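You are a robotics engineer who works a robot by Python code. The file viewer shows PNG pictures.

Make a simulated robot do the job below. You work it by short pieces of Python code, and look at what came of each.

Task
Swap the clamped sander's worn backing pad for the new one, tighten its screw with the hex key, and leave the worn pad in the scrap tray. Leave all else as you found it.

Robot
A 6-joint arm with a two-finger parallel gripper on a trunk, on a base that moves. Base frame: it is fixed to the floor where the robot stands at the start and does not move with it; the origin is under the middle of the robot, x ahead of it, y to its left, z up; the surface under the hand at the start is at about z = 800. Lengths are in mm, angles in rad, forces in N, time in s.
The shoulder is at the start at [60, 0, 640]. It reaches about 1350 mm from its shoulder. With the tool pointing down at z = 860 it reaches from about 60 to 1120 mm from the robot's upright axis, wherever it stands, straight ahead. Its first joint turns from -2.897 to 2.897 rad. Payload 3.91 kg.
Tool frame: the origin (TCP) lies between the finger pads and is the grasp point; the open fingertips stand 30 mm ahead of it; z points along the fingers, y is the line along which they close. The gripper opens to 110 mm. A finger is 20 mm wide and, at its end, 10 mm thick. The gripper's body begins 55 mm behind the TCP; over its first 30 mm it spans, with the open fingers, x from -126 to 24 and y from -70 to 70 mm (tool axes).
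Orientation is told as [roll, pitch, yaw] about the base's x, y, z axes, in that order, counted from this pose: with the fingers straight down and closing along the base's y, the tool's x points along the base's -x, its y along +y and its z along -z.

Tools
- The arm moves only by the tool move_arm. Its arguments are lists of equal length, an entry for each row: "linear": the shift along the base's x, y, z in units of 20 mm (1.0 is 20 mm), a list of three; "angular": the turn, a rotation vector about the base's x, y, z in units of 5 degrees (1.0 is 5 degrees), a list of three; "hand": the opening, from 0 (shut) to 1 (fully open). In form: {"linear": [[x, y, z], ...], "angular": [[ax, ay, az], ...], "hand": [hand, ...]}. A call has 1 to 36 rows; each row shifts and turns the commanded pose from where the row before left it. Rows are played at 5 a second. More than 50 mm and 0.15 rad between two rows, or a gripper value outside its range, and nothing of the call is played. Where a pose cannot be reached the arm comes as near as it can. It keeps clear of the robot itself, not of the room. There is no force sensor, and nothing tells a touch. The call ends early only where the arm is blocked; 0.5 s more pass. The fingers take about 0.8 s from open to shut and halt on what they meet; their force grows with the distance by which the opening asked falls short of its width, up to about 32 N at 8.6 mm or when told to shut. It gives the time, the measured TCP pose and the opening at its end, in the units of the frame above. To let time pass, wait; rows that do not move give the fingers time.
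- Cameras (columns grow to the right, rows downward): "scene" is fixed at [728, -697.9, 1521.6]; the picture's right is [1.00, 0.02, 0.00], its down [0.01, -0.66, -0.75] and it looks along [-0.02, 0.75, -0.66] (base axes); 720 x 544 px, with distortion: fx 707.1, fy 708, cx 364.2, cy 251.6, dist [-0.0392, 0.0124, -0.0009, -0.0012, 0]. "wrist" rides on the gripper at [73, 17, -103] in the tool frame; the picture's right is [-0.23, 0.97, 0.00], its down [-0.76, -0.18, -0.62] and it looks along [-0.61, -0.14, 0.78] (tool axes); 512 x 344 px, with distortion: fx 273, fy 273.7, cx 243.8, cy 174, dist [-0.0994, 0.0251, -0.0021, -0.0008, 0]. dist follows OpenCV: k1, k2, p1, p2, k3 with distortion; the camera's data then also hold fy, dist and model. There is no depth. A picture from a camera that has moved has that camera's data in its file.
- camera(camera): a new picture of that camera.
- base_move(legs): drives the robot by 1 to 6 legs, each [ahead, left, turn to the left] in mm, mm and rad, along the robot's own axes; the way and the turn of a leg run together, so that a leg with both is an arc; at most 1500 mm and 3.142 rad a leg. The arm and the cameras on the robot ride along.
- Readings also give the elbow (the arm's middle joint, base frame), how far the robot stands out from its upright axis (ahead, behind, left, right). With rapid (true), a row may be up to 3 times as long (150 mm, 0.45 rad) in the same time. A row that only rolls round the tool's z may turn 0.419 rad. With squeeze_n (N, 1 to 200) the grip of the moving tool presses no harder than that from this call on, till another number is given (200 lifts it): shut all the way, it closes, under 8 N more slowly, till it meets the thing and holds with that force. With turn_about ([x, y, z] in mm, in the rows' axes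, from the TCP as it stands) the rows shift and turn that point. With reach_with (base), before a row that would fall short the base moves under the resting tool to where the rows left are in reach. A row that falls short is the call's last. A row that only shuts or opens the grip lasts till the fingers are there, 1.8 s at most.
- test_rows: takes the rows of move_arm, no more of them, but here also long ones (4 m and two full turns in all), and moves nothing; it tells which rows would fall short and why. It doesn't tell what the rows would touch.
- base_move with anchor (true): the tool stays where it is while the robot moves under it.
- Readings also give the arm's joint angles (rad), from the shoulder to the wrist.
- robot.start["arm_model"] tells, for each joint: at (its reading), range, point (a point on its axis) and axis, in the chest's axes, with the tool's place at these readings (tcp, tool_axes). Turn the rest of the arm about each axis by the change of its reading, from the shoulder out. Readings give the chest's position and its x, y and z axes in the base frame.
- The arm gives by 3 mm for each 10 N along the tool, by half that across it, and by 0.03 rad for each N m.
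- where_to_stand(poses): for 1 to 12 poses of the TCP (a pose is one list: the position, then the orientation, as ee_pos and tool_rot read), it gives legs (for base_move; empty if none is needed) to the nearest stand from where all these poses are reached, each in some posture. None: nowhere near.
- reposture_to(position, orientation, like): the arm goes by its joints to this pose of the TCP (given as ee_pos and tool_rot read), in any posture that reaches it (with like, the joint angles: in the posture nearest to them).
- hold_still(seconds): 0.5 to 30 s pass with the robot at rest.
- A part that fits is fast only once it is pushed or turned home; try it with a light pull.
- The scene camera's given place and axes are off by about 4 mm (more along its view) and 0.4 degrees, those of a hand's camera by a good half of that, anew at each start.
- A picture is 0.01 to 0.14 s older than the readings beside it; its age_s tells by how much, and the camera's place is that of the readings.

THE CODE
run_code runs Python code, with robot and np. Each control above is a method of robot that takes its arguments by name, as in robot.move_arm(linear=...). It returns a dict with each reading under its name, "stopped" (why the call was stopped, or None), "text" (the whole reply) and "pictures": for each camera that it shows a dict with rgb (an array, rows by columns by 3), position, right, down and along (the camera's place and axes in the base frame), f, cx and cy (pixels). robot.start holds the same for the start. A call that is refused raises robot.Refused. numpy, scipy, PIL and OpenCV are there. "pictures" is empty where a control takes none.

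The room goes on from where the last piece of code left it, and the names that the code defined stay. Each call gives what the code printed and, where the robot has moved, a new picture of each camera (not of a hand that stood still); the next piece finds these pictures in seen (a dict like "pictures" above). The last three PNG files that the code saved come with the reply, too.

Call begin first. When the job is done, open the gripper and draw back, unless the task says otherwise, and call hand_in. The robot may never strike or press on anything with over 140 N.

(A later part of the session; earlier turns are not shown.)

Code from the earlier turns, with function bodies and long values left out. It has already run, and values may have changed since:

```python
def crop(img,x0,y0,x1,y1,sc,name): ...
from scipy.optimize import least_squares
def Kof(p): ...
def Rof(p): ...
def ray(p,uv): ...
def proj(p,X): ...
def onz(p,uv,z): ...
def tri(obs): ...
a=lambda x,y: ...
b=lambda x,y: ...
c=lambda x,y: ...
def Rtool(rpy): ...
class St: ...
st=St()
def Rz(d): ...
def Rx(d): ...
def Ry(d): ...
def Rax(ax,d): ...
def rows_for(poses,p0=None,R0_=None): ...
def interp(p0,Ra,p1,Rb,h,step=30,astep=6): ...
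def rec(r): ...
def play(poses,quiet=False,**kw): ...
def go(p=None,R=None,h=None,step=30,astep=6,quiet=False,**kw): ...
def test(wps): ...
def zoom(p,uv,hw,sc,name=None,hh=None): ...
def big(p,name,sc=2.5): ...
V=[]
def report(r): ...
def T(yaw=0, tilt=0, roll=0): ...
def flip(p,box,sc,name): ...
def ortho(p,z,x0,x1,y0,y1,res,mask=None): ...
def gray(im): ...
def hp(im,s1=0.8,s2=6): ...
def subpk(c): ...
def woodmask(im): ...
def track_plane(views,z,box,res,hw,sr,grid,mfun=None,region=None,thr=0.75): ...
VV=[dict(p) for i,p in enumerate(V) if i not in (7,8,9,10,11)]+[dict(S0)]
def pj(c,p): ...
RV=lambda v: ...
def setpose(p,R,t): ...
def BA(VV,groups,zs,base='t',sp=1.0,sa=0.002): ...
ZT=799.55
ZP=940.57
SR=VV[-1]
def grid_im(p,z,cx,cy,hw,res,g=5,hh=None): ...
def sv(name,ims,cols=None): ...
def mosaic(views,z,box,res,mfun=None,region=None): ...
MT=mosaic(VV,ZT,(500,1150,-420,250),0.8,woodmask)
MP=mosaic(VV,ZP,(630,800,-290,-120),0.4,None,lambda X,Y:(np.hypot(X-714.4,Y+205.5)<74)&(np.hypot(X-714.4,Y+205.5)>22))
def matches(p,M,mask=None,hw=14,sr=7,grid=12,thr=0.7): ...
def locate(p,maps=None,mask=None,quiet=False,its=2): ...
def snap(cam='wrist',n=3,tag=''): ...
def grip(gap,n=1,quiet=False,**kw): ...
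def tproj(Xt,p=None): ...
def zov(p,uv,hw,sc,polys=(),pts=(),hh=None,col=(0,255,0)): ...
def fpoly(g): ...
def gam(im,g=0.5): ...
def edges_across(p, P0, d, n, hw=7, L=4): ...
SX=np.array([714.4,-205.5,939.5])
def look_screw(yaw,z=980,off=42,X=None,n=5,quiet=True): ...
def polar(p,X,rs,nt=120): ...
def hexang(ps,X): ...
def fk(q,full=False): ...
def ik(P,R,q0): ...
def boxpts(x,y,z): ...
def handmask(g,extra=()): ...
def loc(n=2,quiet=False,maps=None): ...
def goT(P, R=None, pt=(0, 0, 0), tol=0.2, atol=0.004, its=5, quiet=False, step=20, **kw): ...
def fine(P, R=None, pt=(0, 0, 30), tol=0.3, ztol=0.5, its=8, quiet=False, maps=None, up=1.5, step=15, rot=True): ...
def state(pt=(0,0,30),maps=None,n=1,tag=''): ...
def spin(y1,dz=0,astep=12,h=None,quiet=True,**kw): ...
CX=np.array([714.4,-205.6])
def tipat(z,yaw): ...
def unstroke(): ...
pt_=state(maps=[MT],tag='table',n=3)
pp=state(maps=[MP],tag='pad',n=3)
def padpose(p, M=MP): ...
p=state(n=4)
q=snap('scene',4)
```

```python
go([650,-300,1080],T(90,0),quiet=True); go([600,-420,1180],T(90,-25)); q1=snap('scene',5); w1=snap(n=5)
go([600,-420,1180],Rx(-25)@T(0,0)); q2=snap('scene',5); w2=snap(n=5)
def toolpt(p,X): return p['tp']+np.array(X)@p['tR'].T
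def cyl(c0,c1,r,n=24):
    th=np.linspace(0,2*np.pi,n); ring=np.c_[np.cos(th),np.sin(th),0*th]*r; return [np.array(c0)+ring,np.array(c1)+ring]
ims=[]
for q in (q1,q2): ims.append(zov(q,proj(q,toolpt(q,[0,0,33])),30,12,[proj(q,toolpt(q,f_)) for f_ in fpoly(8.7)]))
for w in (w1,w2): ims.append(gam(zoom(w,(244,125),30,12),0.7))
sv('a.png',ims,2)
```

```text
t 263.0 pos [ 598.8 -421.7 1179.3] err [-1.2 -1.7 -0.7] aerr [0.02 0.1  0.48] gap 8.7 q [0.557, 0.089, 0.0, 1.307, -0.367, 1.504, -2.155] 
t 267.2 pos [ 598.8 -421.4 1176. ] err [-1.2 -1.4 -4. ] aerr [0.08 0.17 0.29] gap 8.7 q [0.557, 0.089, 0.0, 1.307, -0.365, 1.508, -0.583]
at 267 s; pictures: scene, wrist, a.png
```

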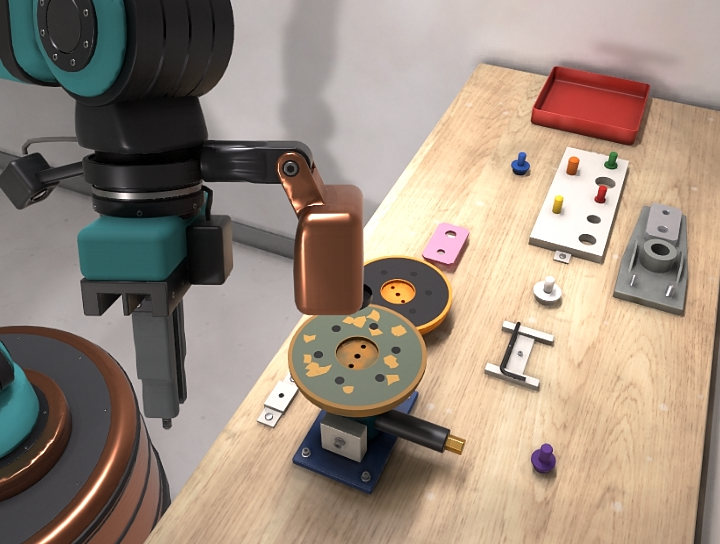

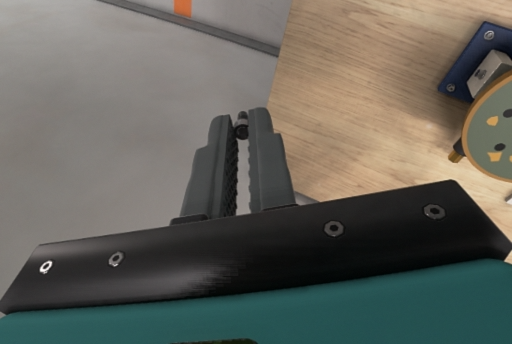

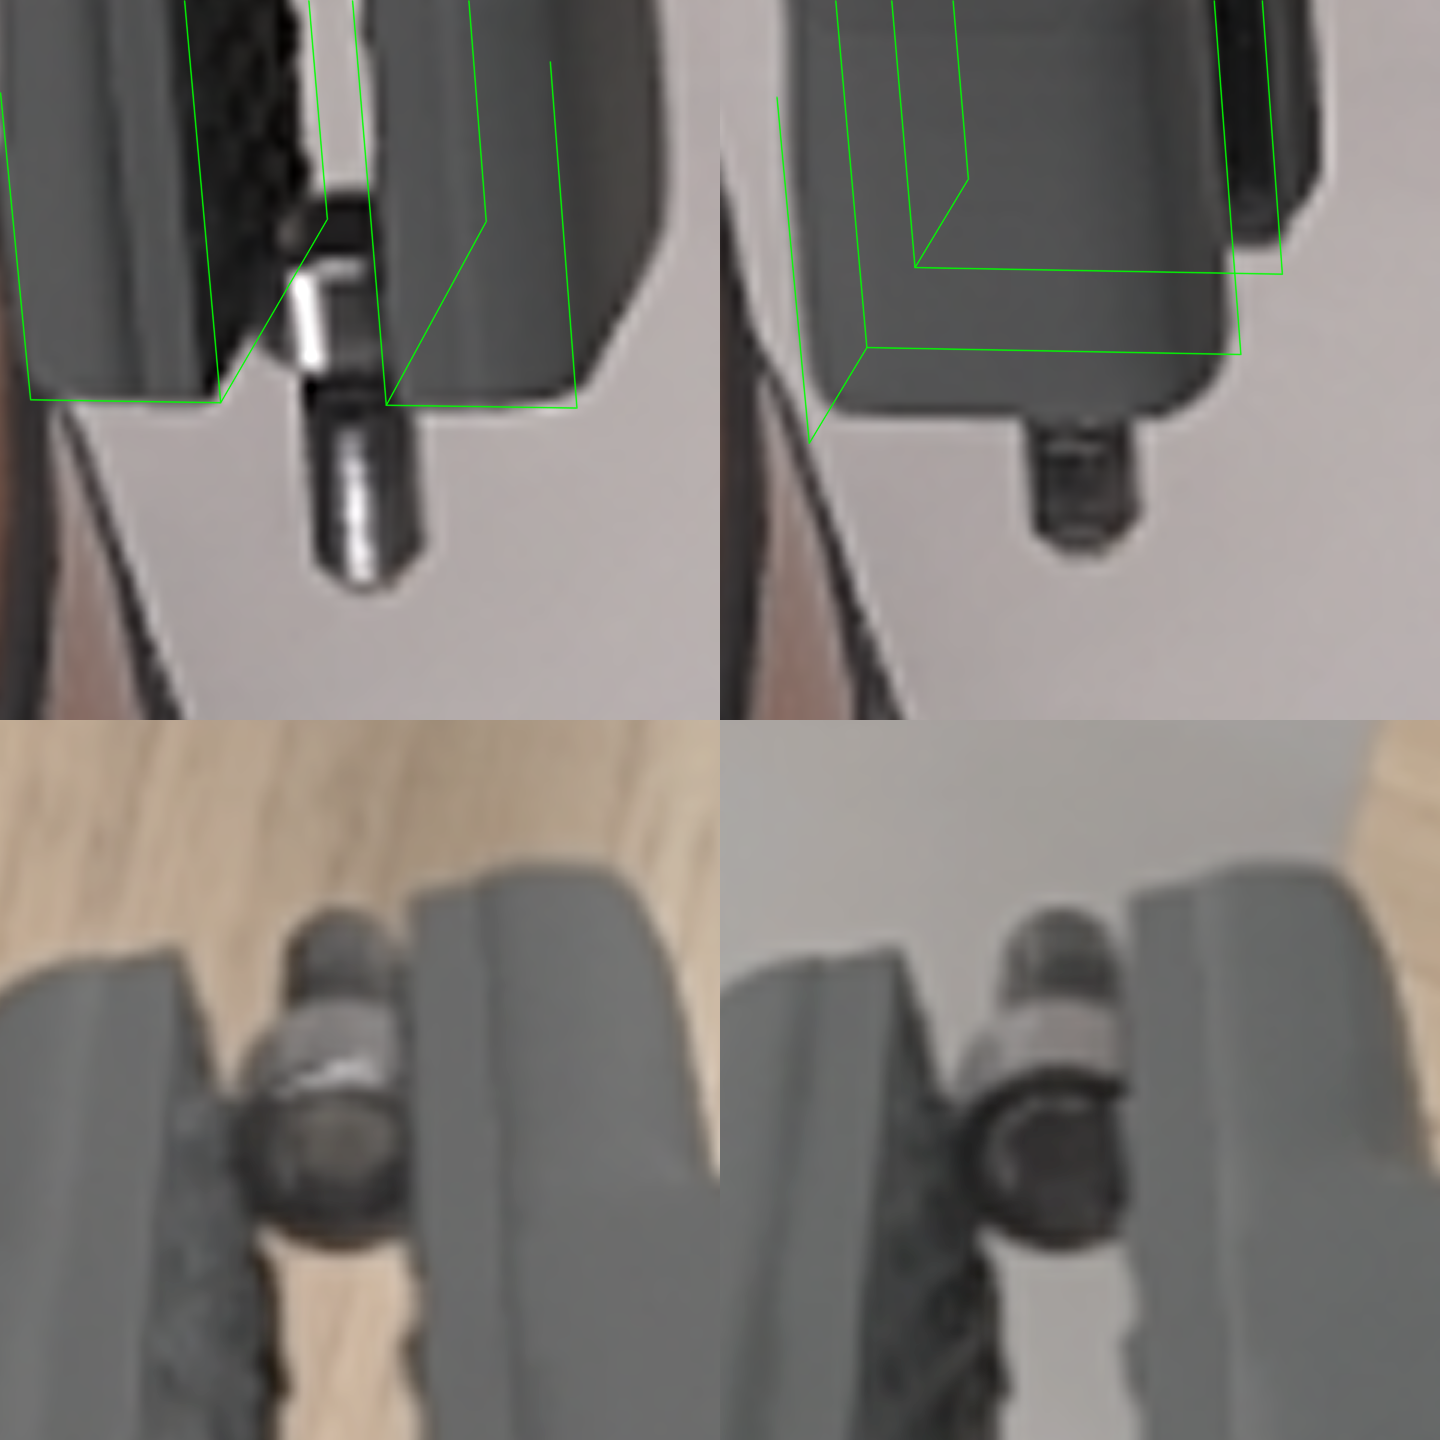

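```python
print('axis in tool',pp['R'].T@(np.array([714.4,-205.5,941.2])-pp['P']))
def screwmodel(x,y,ztop,tx=0,ty=0,L=14,hh=5.5):
    M=RV(np.radians([tx,ty,0])); o=np.array([x,y,ztop])
    return [c_@M.T+o for c_ in cyl([0,0,0],[0,0,hh],4.9)+cyl([0,0,hh],[0,0,hh+L-0.8],2.95)+cyl([0,0,hh+L],[0,0,hh+L],2.2)[:1]]
m=screwmodel(0.5,0.3,25)
sv('a.png',[zov(dict(rgb=gam(w['rgb'],0.7)),(244,125),25,14,[tproj(c_) for c_ in m]) for w in (w1,w2)]+[zov(q,proj(q,toolpt(q,[0,0,33])),25,14,[proj(q,toolpt(q,f_)) for f_ in m]) for q in (q1,q2)],2)
go([600,-300,1050],T(0,0),quiet=True); go([580,-160,1000],T(-22,0),quiet=True)
go([575,-150,950],T(-22,0),quiet=True); b1=loc(4)
go([590,-155,900],T(-22,0),quiet=True); b2=loc(4)
sv('b.png',[grid_im(p,810,617,-163,35,0.14,5) for p in (b1,b2,SR,[v for v in VV if v.get('id')==14][0],V[6])],3)
```

```text
axis in tool [ 0.49  0.27 29.96]
  loc 186 [304] px 0.06 P [ 572.1  -149.6   947.93] -cmd [-2.9   0.4  -2.07] [ 4.21 -0.95  5.  ] sd [0.14 0.11 0.08]
  loc 187 [261] px 0.07 P [ 587.7  -155.67  897.2 ] -cmd [-2.3  -0.67 -2.8 ] [ 4.87 -0.6   5.45] sd [0.1  0.07 0.06]
at 273 s; pictures: scene, wrist, a.png, b.png
```

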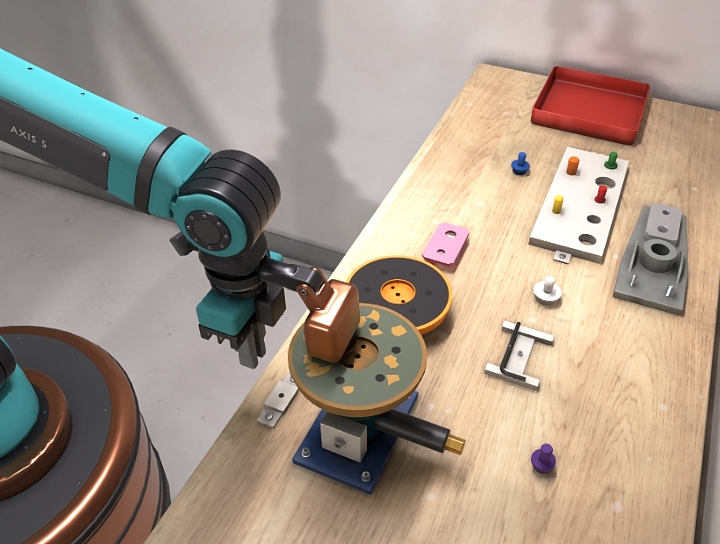

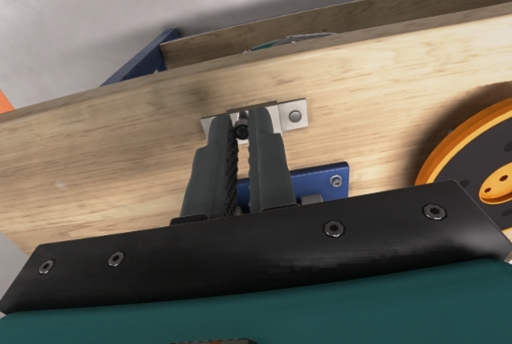

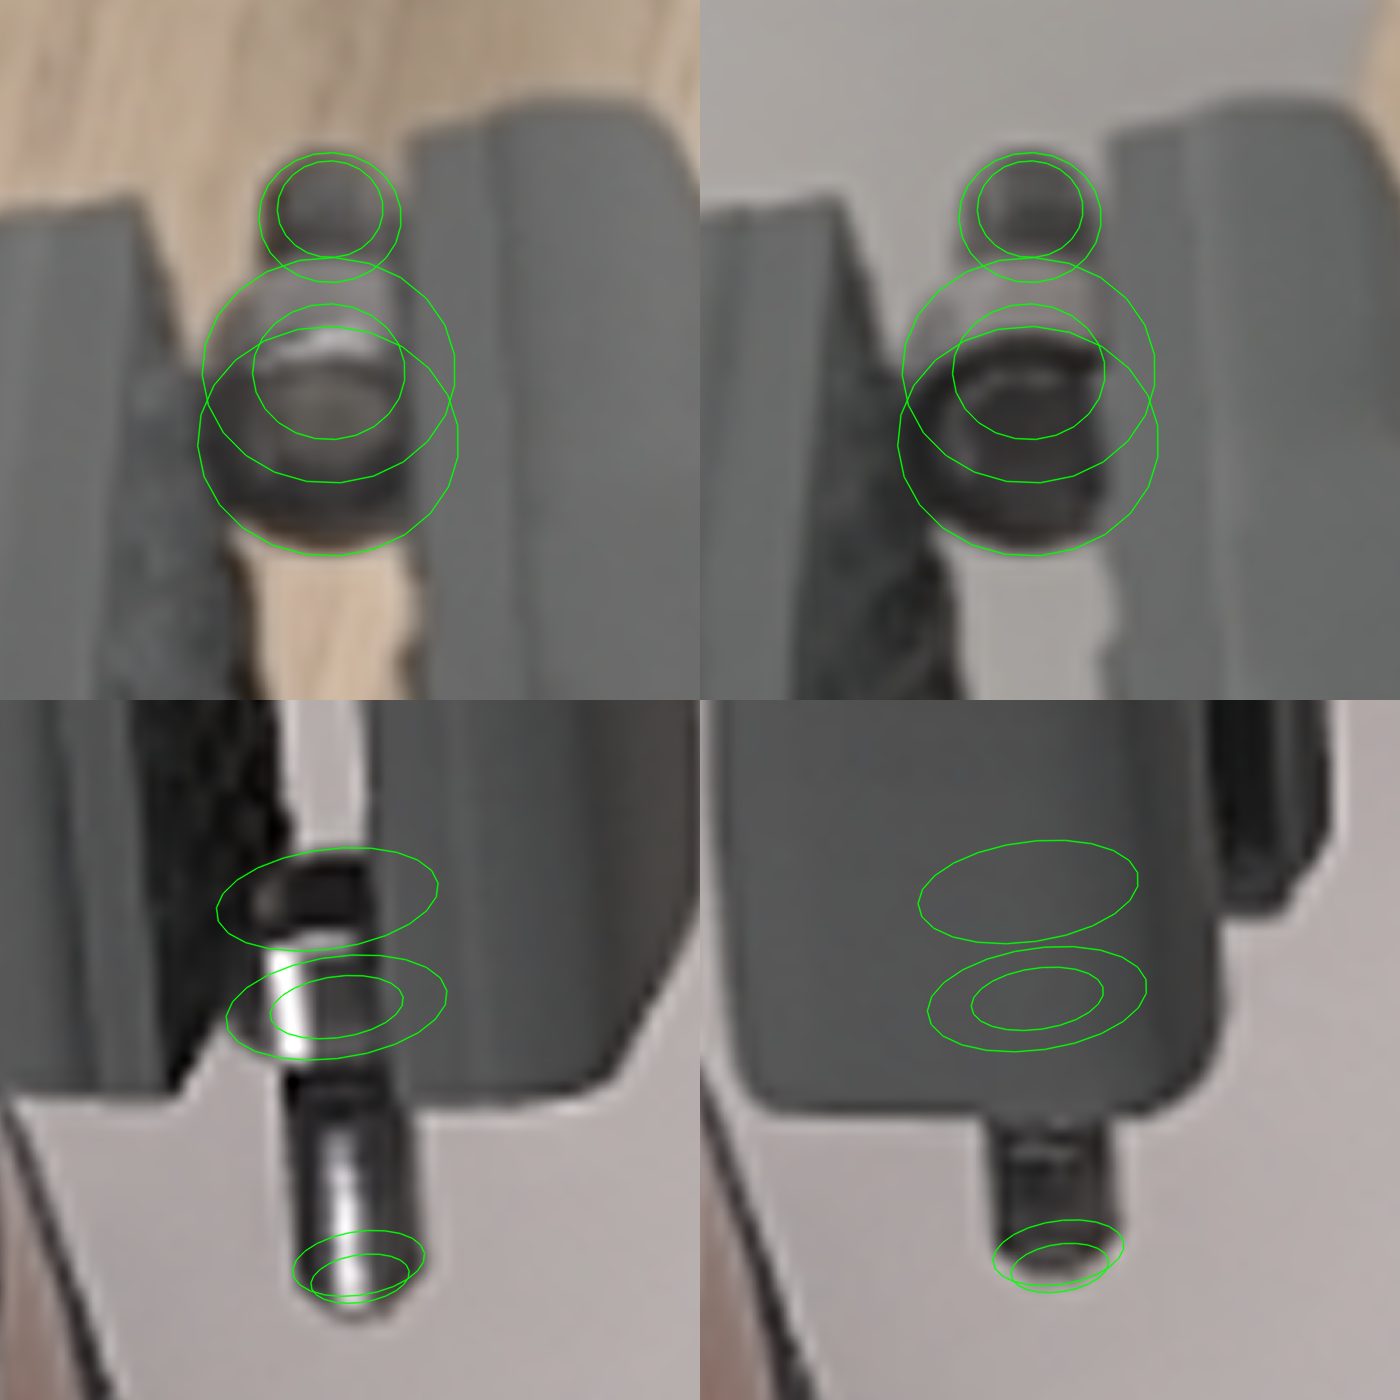

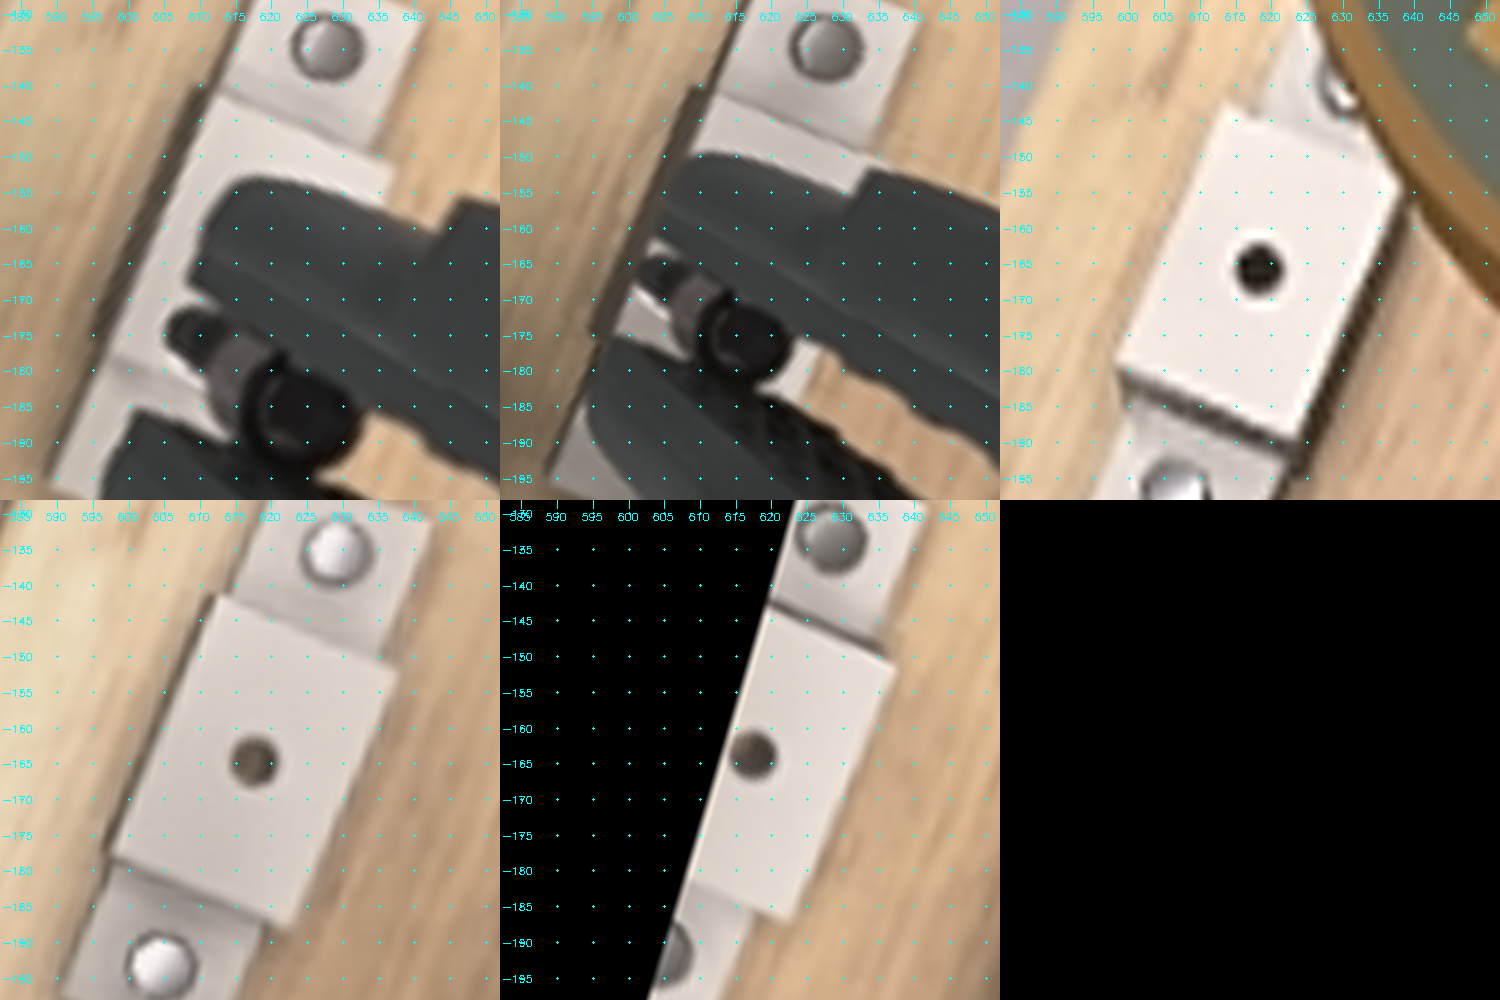

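```python
go([585,-155,1000],T(-22,0),quiet=True)
HB={'body':((-24,24),(-60,60),(-135,-55)),'side':((-58,-24),(-28,28),(-128,-78)),'copper':((-128,-78),(-48,48),(-150,-55)),'cparm':((-110,-30),(-22,22),(-185,-140)),
    'cam':((58,105),(-5,42),(-135,-92)),'camarm':((30,85),(0,30),(-150,-118)),'wrist':((-46,46),(-46,46),(-200,-128))}
def edges(b):
    P=boxpts(*b); return [P[[i,j]] for i in range(8) for j in range(i) if bin(i^j).count('1')==1]
ims=[]
for q in (q1,q2):
    ims.append(zov(q,(200,220),200,1.9,[proj(q,toolpt(q,e)) for b_ in HB.values() for e in edges(b_)],hh=240))
sv('a.png',ims)
go([790,-20,1000],T(0,0),quiet=True); go([790,-15,930],T(0,0),quiet=True); n1=loc(4)
go([770,10,930],T(60,0),quiet=True); n2=loc(4)
go([775,-35,990],T(-50,0),quiet=True); n3=loc(4)
sv('b.png',[grid_im(p,837,763,-12,25,0.1,5) for p in (n1,n2,n3,V[5],V[6],SR)],3)
```

```text
loc 188 [346] px 0.08 P [789.24 -15.43 927.38] -cmd [-0.76 -0.43 -2.62] [-0.9   1.4   3.42] sd [0.09 0.08 0.07]
  loc 189 [250] px 0.08 P [768.89  10.27 928.18] -cmd [-1.11  0.27 -1.82] [4.55 2.92 3.89] sd [0.07 0.15 0.09]
  loc 190 [401] px 0.09 P [774.29 -36.18 987.52] -cmd [-0.71 -1.18 -2.48] [3.83 0.78 5.94] sd [0.09 0.11 0.06]
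at 284 s; pictures: scene, wrist, a.png, b.png
```

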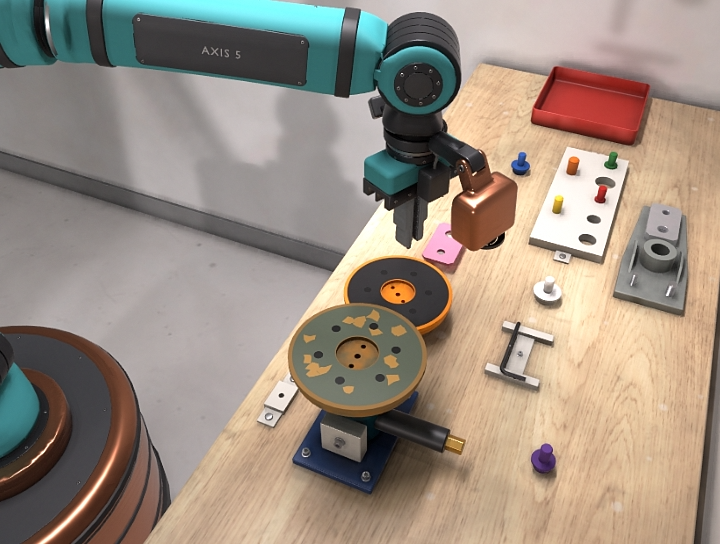

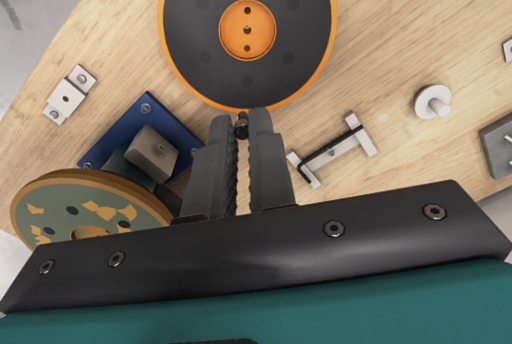

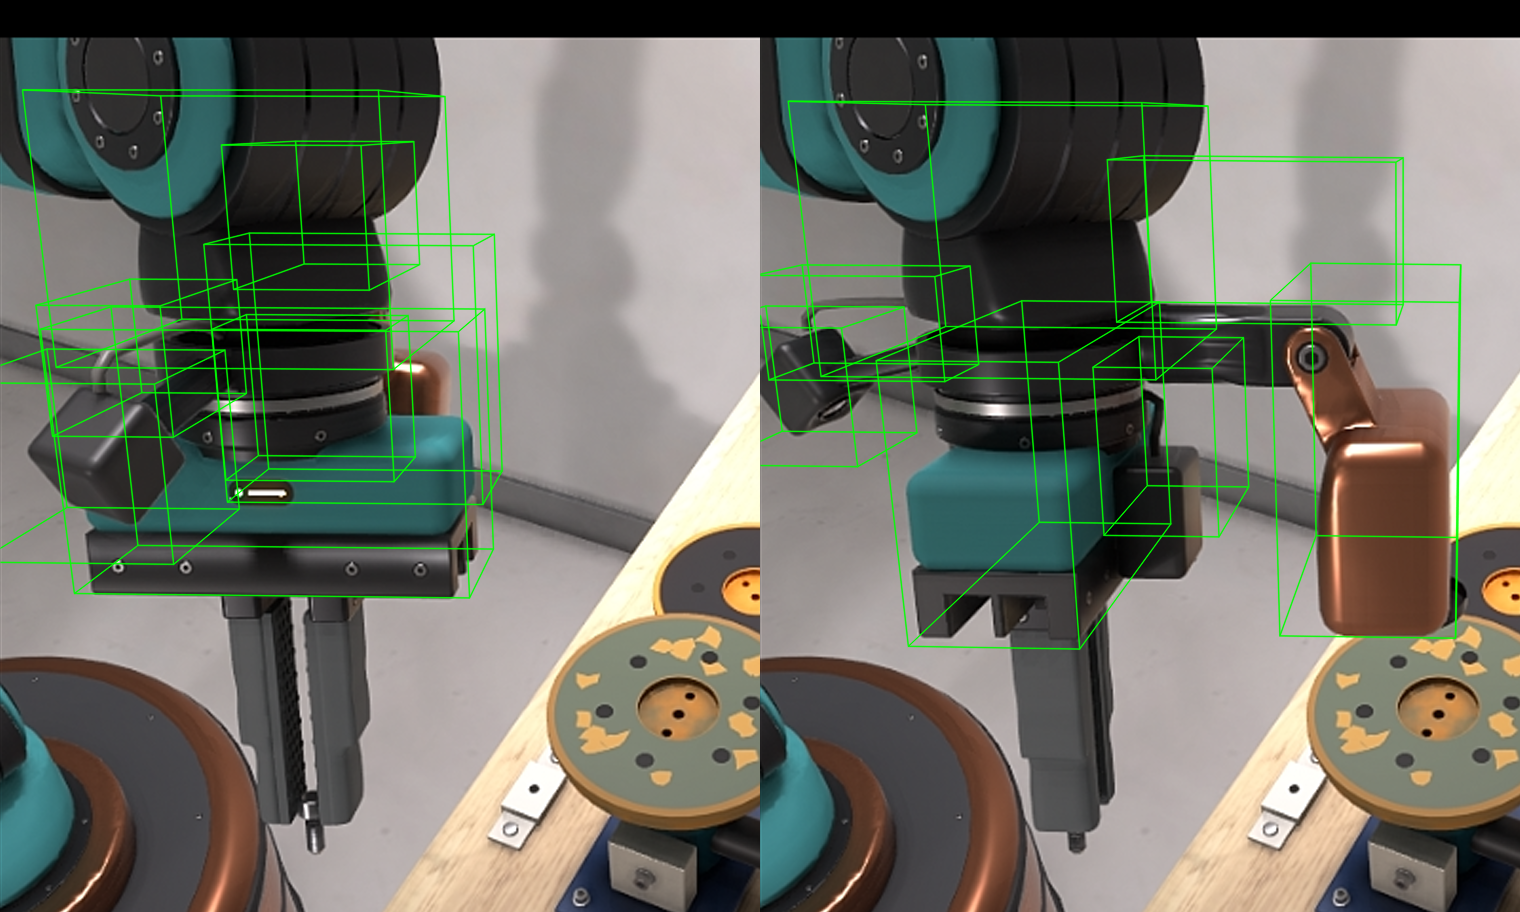

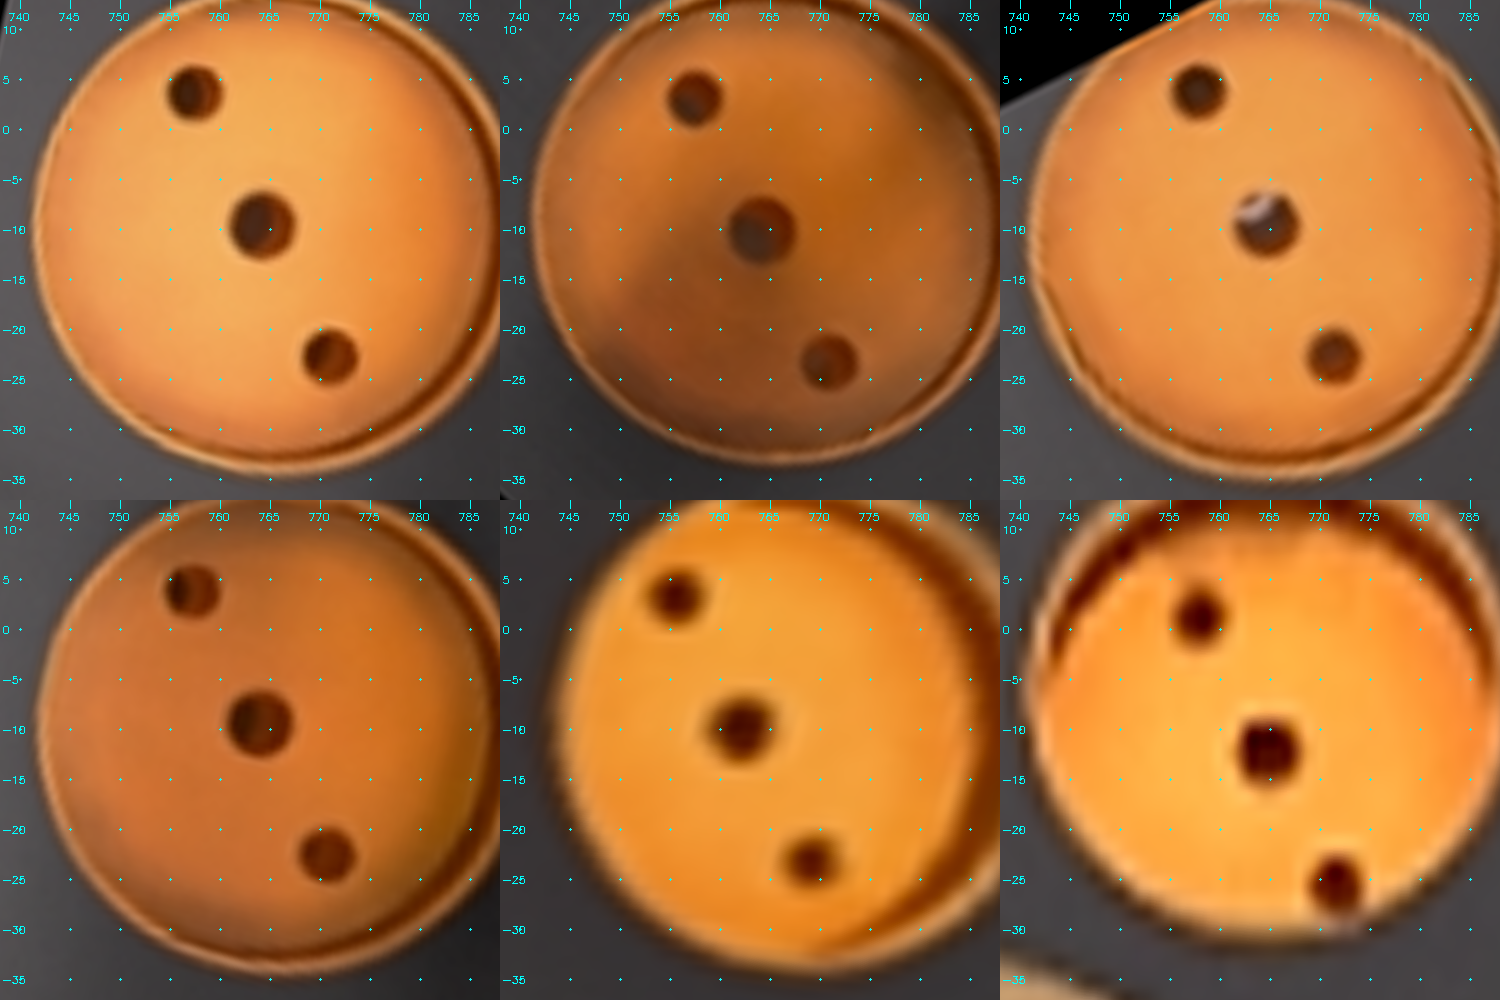

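```python
def blob(p,X,r,res=0.1,dark=True):
    # centre of a dark round hole near X, by a circle fit on edge points; returns pixel and radius
    X=np.array(X,float).copy()
    for it in range(3):
        rs=np.arange(r*0.45,r*1.6,0.05); g,th=polar(p,X,rs,48); gr=np.gradient(g,axis=1-1)*(1 if dark else -1)
        out=g[-4:].mean(0); ins=g[:4].mean(0); k=np.argmax(gr,axis=0); rr=rs[k]
        o=least_squares(lambda v:np.hypot(rr*np.cos(th)-v[0],rr*np.sin(th)-v[1])-v[2],[0,0,r],loss='soft_l1',f_scale=0.08); X[:2]+=o.x[:2]
    return proj(p,X),o.x[2]
def hole3(ps,X,r,quiet=False):
    for it in range(2):
        ob=[(p,blob(p,X,r)) for p in ps]; X,e=tri([(p,u[0]) for p,u in ob])
    if not quiet: print(X,'r',np.round([u[1] for _,u in ob],2),'res',np.round(np.abs(e).max(1),2))
    return X
nv=[n1,n2,n3,V[5],V[4],V[6],V[0],SR]
NH=[hole3(nv,X,r) for X,r in (([764.8,-9.8,835],3.3),([758,3.4,835],2.8),([771.6,-23,835],2.8))]
d=NH[1]-NH[2]; NANG=np.degrees(np.arctan2(d[1],d[0])); print(np.linalg.norm(d),NANG)
ov=[V[0],V[1],V[15],V[16],V[17],V[18],V[19],V[20],V[13],SR]
OH=[hole3(ov,X,2.8) for X in ([720.3,-192,934.5],[708.8,-219.3,934.5])]; d=OH[0]-OH[1]; print(np.linalg.norm(d),np.degrees(np.arctan2(d[1],d[0])),(OH[0]+OH[1])/2)
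HB={'body':((-25,25),(-60,60),(-105,-55)),'side':((-46,-24),(-30,30),(-110,-60)),'copper':((-127,-80),(-45,45),(-125,-55)),'cparm':((-110,-30),(-25,25),(-150,-115)),
    'cam':((58,102),(-4,40),(-135,-92)),'camarm':((30,85),(0,30),(-145,-110)),'wrist':((-40,40),(-40,40),(-160,-100)),'j6':((-62,62),(-62,62),(-265,-160))}
def surf(b,d=6):
    g=[np.linspace(l,h,max(2,int(abs(h-l)/d)+1)) for l,h in b]; P=np.stack(np.meshgrid(*g,indexing='ij'),-1); m=np.zeros(P.shape[:3],bool); m[[0,-1]]=1;m[:,[0,-1]]=1;m[:,:,[0,-1]]=1; return P[m]
HP={k:surf(b_) for k,b_ in HB.items()}
def dcyl(P,c,r,z0,z1):
    a_=np.hypot(P[:,0]-c[0],P[:,1]-c[1])-r; b_=np.maximum(z0-P[:,2],P[:,2]-z1); return np.minimum(np.maximum(a_,b_),0)+np.hypot(np.maximum(a_,0),np.maximum(b_,0))
def dbox(P,c,yaw,hs,z0,z1):
    q=(P-np.r_[c,(z0+z1)/2])@Rz(yaw); q=np.abs(q)-np.r_[hs,(z1-z0)/2]; return np.minimum(q.max(1),0)+np.linalg.norm(np.maximum(q,0),axis=1)
OB={'table':lambda P:dbox(P,(985,70),-22.5,(290,650),740,799.6),'spad':lambda P:dcyl(P,CX,74,924,941),'sander':lambda P:dcyl(P,CX,50,800,924),
    'clamp':lambda P:dbox(P,CX,-22.5,(25,58),800,866),'plate':lambda P:dbox(P,CX,-22.5,(52,72),800,818),'handle':lambda P:dbox(P,(785,-235),-22.5,(65,15),845,885),
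    'npad':lambda P:dcyl(P,(764.8,-9.8),74,800,841),'purple':lambda P:dcyl(P,(932,-255),16,800,840),'white':lambda P:dcyl(P,(975,22),20,800,840),
    'pink':lambda P:dbox(P,(830,130),-22.5,(35,55),800,822),'board':lambda P:dbox(P,(1090,225),-22.5,(62,135),800,850),'cast':lambda P:dbox(P,(1180,75),-22.5,(60,115),800,860),
    'krest':lambda P:dbox(P,(922,-89),-22.5,(36,47),800,812),'park':lambda P:dbox(P,(618,-165),-22.5,(15,42),800,809)}
def clear(p,R,gap=None,fingers=True,top=3,skip=()):
    gap=st.h*110 if gap is None else gap; H=dict(HP)
    if fingers: H['fing']=np.vstack([surf(((-10,10),(s_*gap/2,s_*(gap/2+10.5)),(3,30)),4) for s_ in(-1,1)]+[surf(((-11,11),(s_*gap/2,s_*(gap/2+15)),(-55,3)),5) for s_ in(-1,1)])
    out=[]
    for k,P in H.items():
        W=P@R.T+p
        for o,f in OB.items():
            if o not in skip: out.append((round(float(f(W).min()),1),k,o))
    return sorted(out)[:top]
for y in (0,-45,45,90): print(y,clear(np.r_[NH[0][:2],866],T(y,0),fingers=False))
```

```text
[764.87  -9.77 834.38] r [3.34 3.43 3.18 3.32 3.27 3.14 3.21 3.13] res [0.1 0.2 0.3 0.2 0.1 0.2 0.  0. ]
[758.01   3.62 834.48] r [2.75 2.76 2.71 2.73 2.68 2.64 2.62 2.51] res [0.  0.1 0.2 0.2 0.1 0.1 0.2 0. ]
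[771.69 -23.12 834.45] r [2.77 2.86 2.71 2.77 2.63 2.44 2.69 2.65] res [0.  0.1 0.2 0.2 0.  0.1 0.1 0. ]
30.03527286561419 117.09762044577516
[ 720.44 -191.95  934.27] r [2.75 2.79 2.79 2.77 2.54 2.7  2.7  2.66 2.63 2.59] res [0.1 0.1 0.  0.1 0.  0.1 0.  0.1 0.1 0. ]
[ 708.73 -219.55  934.37] r [2.73 2.71 2.65 2.72 2.72 2.69 2.7  2.77 2.69 2.78] res [0.1 0.  0.1 0.  0.1 0.2 0.1 0.1 0.1 0.1]
29.98776216704798 67.00231833431842 [ 714.59 -205.75  934.32]
0 [(64.2, 'body', 'spad'), (80.0, 'body', 'npad'), (80.2, 'copper', 'npad')]
-45 [(55.2, 'copper', 'spad'), (64.1, 'body', 'spad'), (78.2, 'wrist', 'spad')]
45 [(51.2, 'cam', 'spad'), (71.3, 'camarm', 'spad'), (78.2, 'wrist', 'spad')]
90 [(26.6, 'cam', 'spad'), (52.2, 'camarm', 'spad'), (55.9, 'cam', 'sander')]
at 284 s; pictures: none, as the robot has not moved
```

```python
TIP=np.array([0.55,0.25,44.5]); NC=NH[0].copy()
go([766,-10,920],T(0,0),quiet=True); p=loc(1); st.off=p['P']-st.p
fine(NC+[0,0,12],T(0,0),pt=TIP,tol=0.6,ztol=1)
p=fine(NC+[0,0,1.5],T(0,0),pt=TIP,tol=0.22,ztol=0.7,its=12)
p=loc(4); q=snap('scene')
sv('a.png',[zov(dict(rgb=gam(p['rgb'],0.8)),(244,120),25,14,[tproj(c_) for c_ in screwmodel(0.55,0.25,25)[3:4]]+[proj(p,cyl(NC,NC,3.3)[0])]),zoom(q,proj(q,NC),25,14)])
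```

```text
loc 191 [231] px 0.08 P [765.61 -10.65 917.  ] -cmd [-0.39 -0.65 -3.  ] [-1.8   2.75  1.58] sd [0.09 0.1  0.07]
  fine 1 err [ 0.57  0.1  -0.03] mrad [-2.19  3.42  6.44] n 137 off [ 0.35 -0.57 -1.97]
  fine 9 err [-0.05 -0.04  0.02] mrad [-2.06  3.05  5.84] n 110 off [-0.12  0.12 -1.8 ]
  loc 204 [110] px 0.07 P [765.5   -9.98 880.41] -cmd [ 0.01  0.21 -1.79] [-2.07  3.1   5.82] sd [0.11 0.13 0.08]
at 298 s; pictures: scene, wrist, a.png
```

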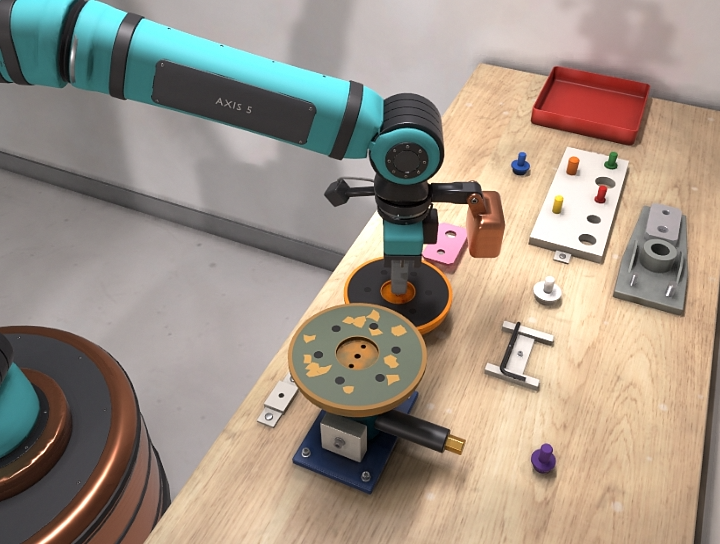

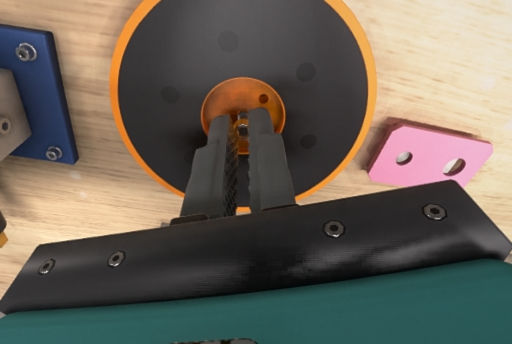

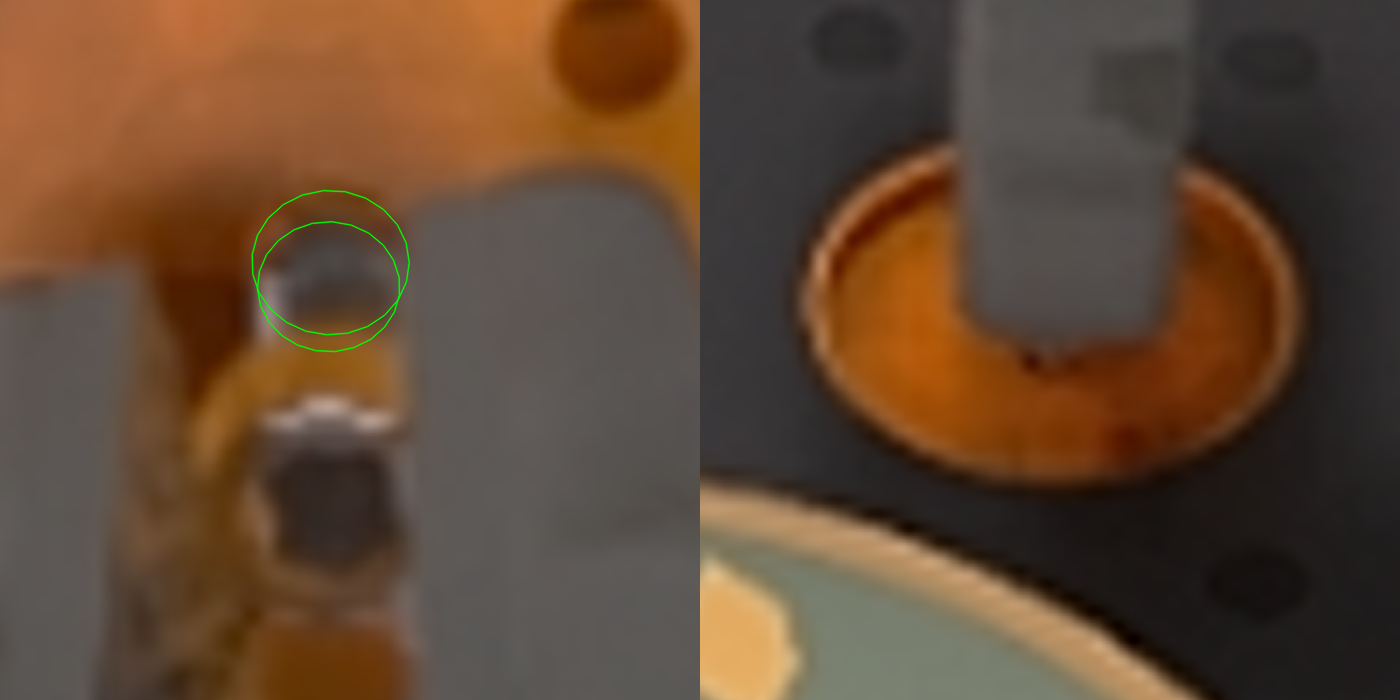

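```python
def descend(total,stp,pt,lim=1.3,maps=None):
    n=int(round(total/stp))
    for i in range(n):
        go(st.p-[0,0,stp],quiet=True); p=state(pt,maps); dev=(p['P']+p['R']@pt)-(st.p+st.R@pt)-st.off
        if dev[2]>lim: print('resisted'); return False
    return True
ok=descend(6,1.5,TIP)
if ok: ok=descend(8,4,TIP)
p=loc(3); q=snap('scene'); sv('a.png',[gam(zoom(p,(244,120),25,14),0.8),zoom(q,proj(q,NC),25,14)])
```

```text
pt [764.64  -9.88 834.59] dev [-0.18 -0.06  0.19] mrad [-2.01  3.71  5.71] gap 8.7 n 107
 pt [764.57 -10.02 832.93] dev [-0.26 -0.21  0.03] mrad [-2.24  4.05  5.81] gap 8.7 n 107
 pt [764.42 -10.18 831.13] dev [-0.41 -0.36 -0.27] mrad [-2.26  3.9   6.16] gap 8.7 n 107
 pt [764.2  -10.14 829.85] dev [-0.62 -0.32 -0.06] mrad [-2.04  4.21  5.84] gap 8.7 n 107
 pt [764.03 -10.32 825.7 ] dev [-0.8  -0.51 -0.2 ] mrad [-2.5   3.79  6.14] gap 8.7 n 89
 pt [763.73 -10.58 821.86] dev [-1.1  -0.77 -0.05] mrad [-1.87  4.19  6.26] gap 8.7 n 78
  loc 212 [81] px 0.07 P [764.46 -10.7  866.34] -cmd [-1.03 -0.51 -1.86] [-2.01  4.11  6.11] sd [0.1  0.15 0.08]
at 301 s; pictures: scene, wrist, a.png
```

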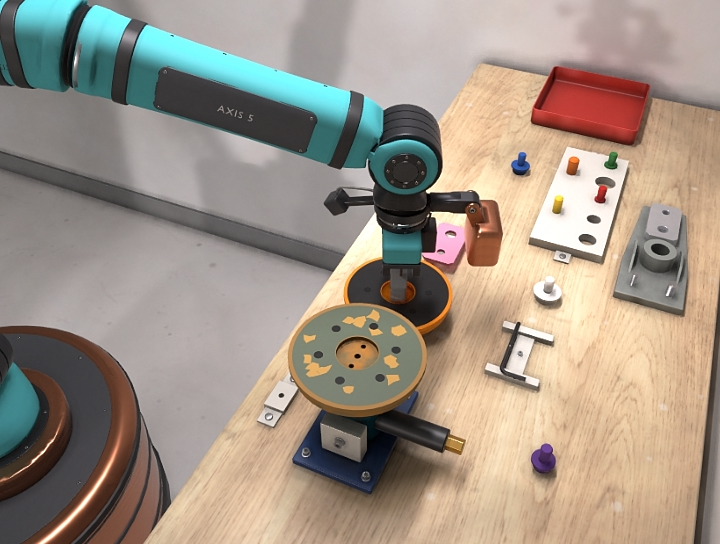

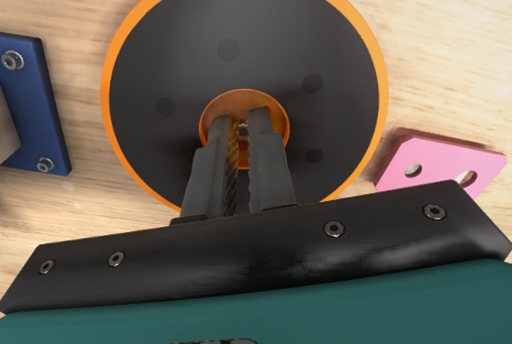

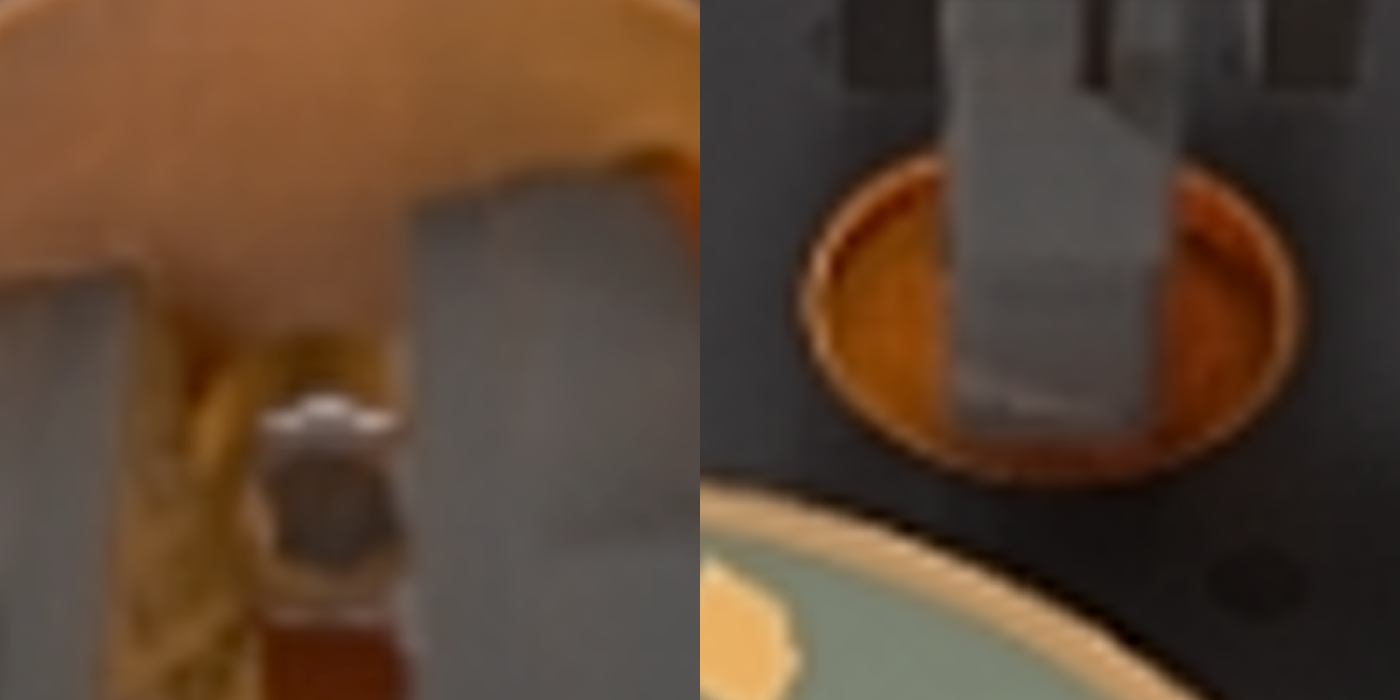

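```python
go(st.p+[0.4,0.3,-1.2],quiet=True); state(TIP)
grip(14,4); go(st.p+[0,0,30],step=8,quiet=True); grip(110,3,True)
go([790,-15,900],T(0,0),quiet=True); n4=loc(4); q=snap('scene')
sv('a.png',[grid_im(n4,839.6,764,-10,25,0.07,5),grid_im(q,839.6,764,-10,25,0.07,5)])
```

```text
pt [763.72 -10.32 820.58] dev [-1.51 -0.8  -0.12] mrad [-2.5   3.95  5.73] gap 8.7 n 81
t 303.1 pos [763.6  -9.7 863.8] err [-2.29  0.19 -3.2 ] aerr [-0.23 -0.29  0.29] gap 14.4 q [0.016, 0.209, 0.0, 1.698, -0.002, 1.229, -0.021] 
  loc 215 [110] px 0.09 P [789.26 -15.67 897.39] -cmd [-0.74 -0.67 -2.61] [-2.08 -0.34  5.82] sd [0.11 0.11 0.09]
at 306 s; pictures: scene, wrist, a.png
```

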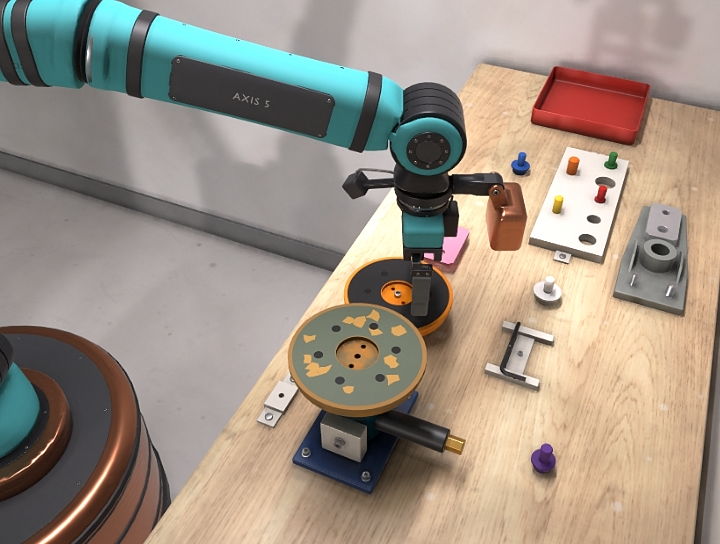

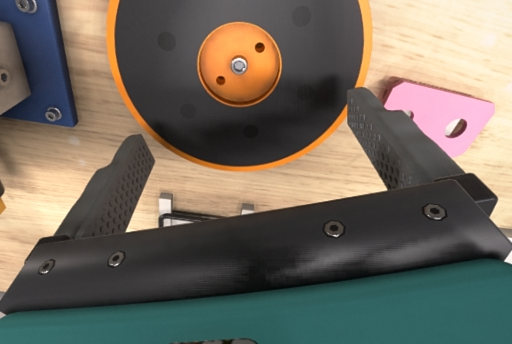

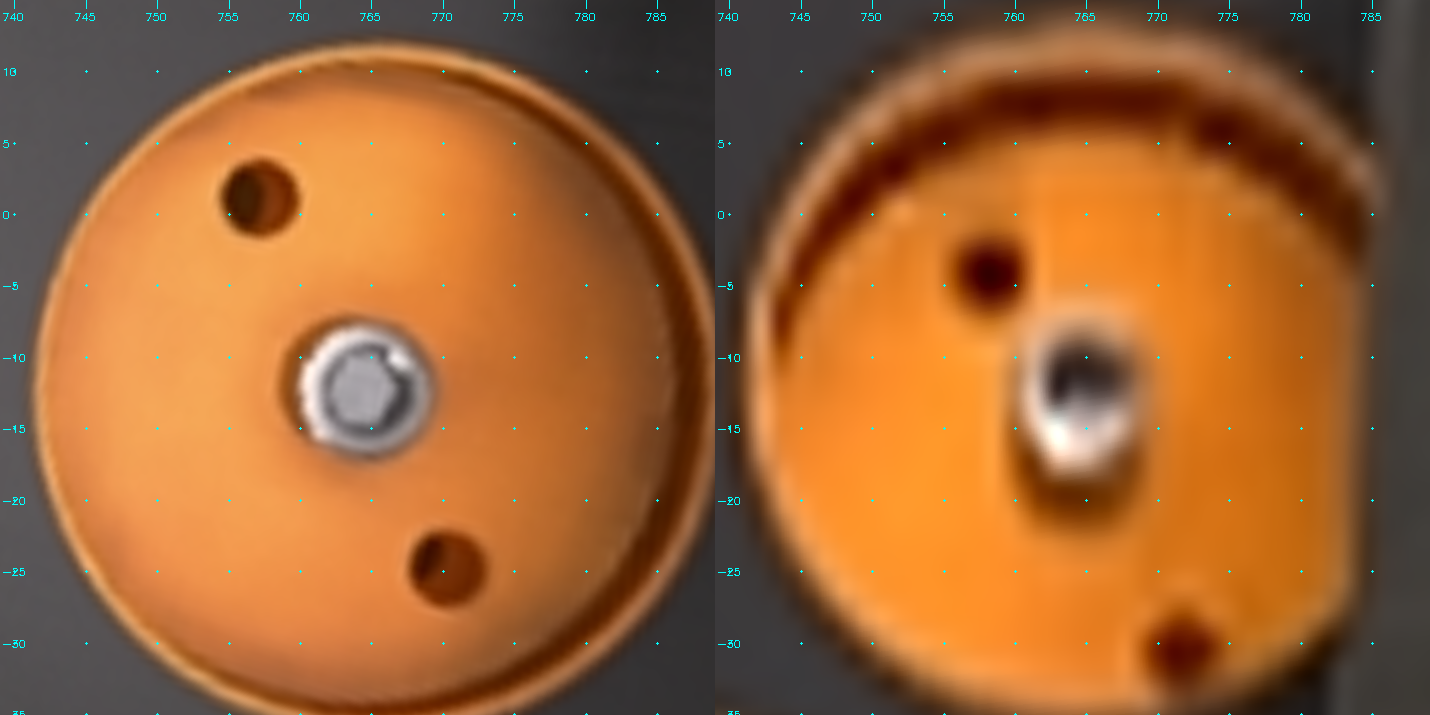

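```python
go([780,-40,1020],T(0,0),quiet=True); go([700,-380,1060],T(-22,0),quiet=True); t1=loc(3)
sv('a.png',[grid_im(t1,ZT,760,-420,300,0.6,50)])
```

```text
loc 217 [412] px 0.06 P [ 698.27 -380.33 1057.87] -cmd [-1.73 -0.33 -2.13] [ 1.12 -3.68  7.96] sd [0.16 0.16 0.22]
at 311 s; pictures: scene, wrist, a.png
```

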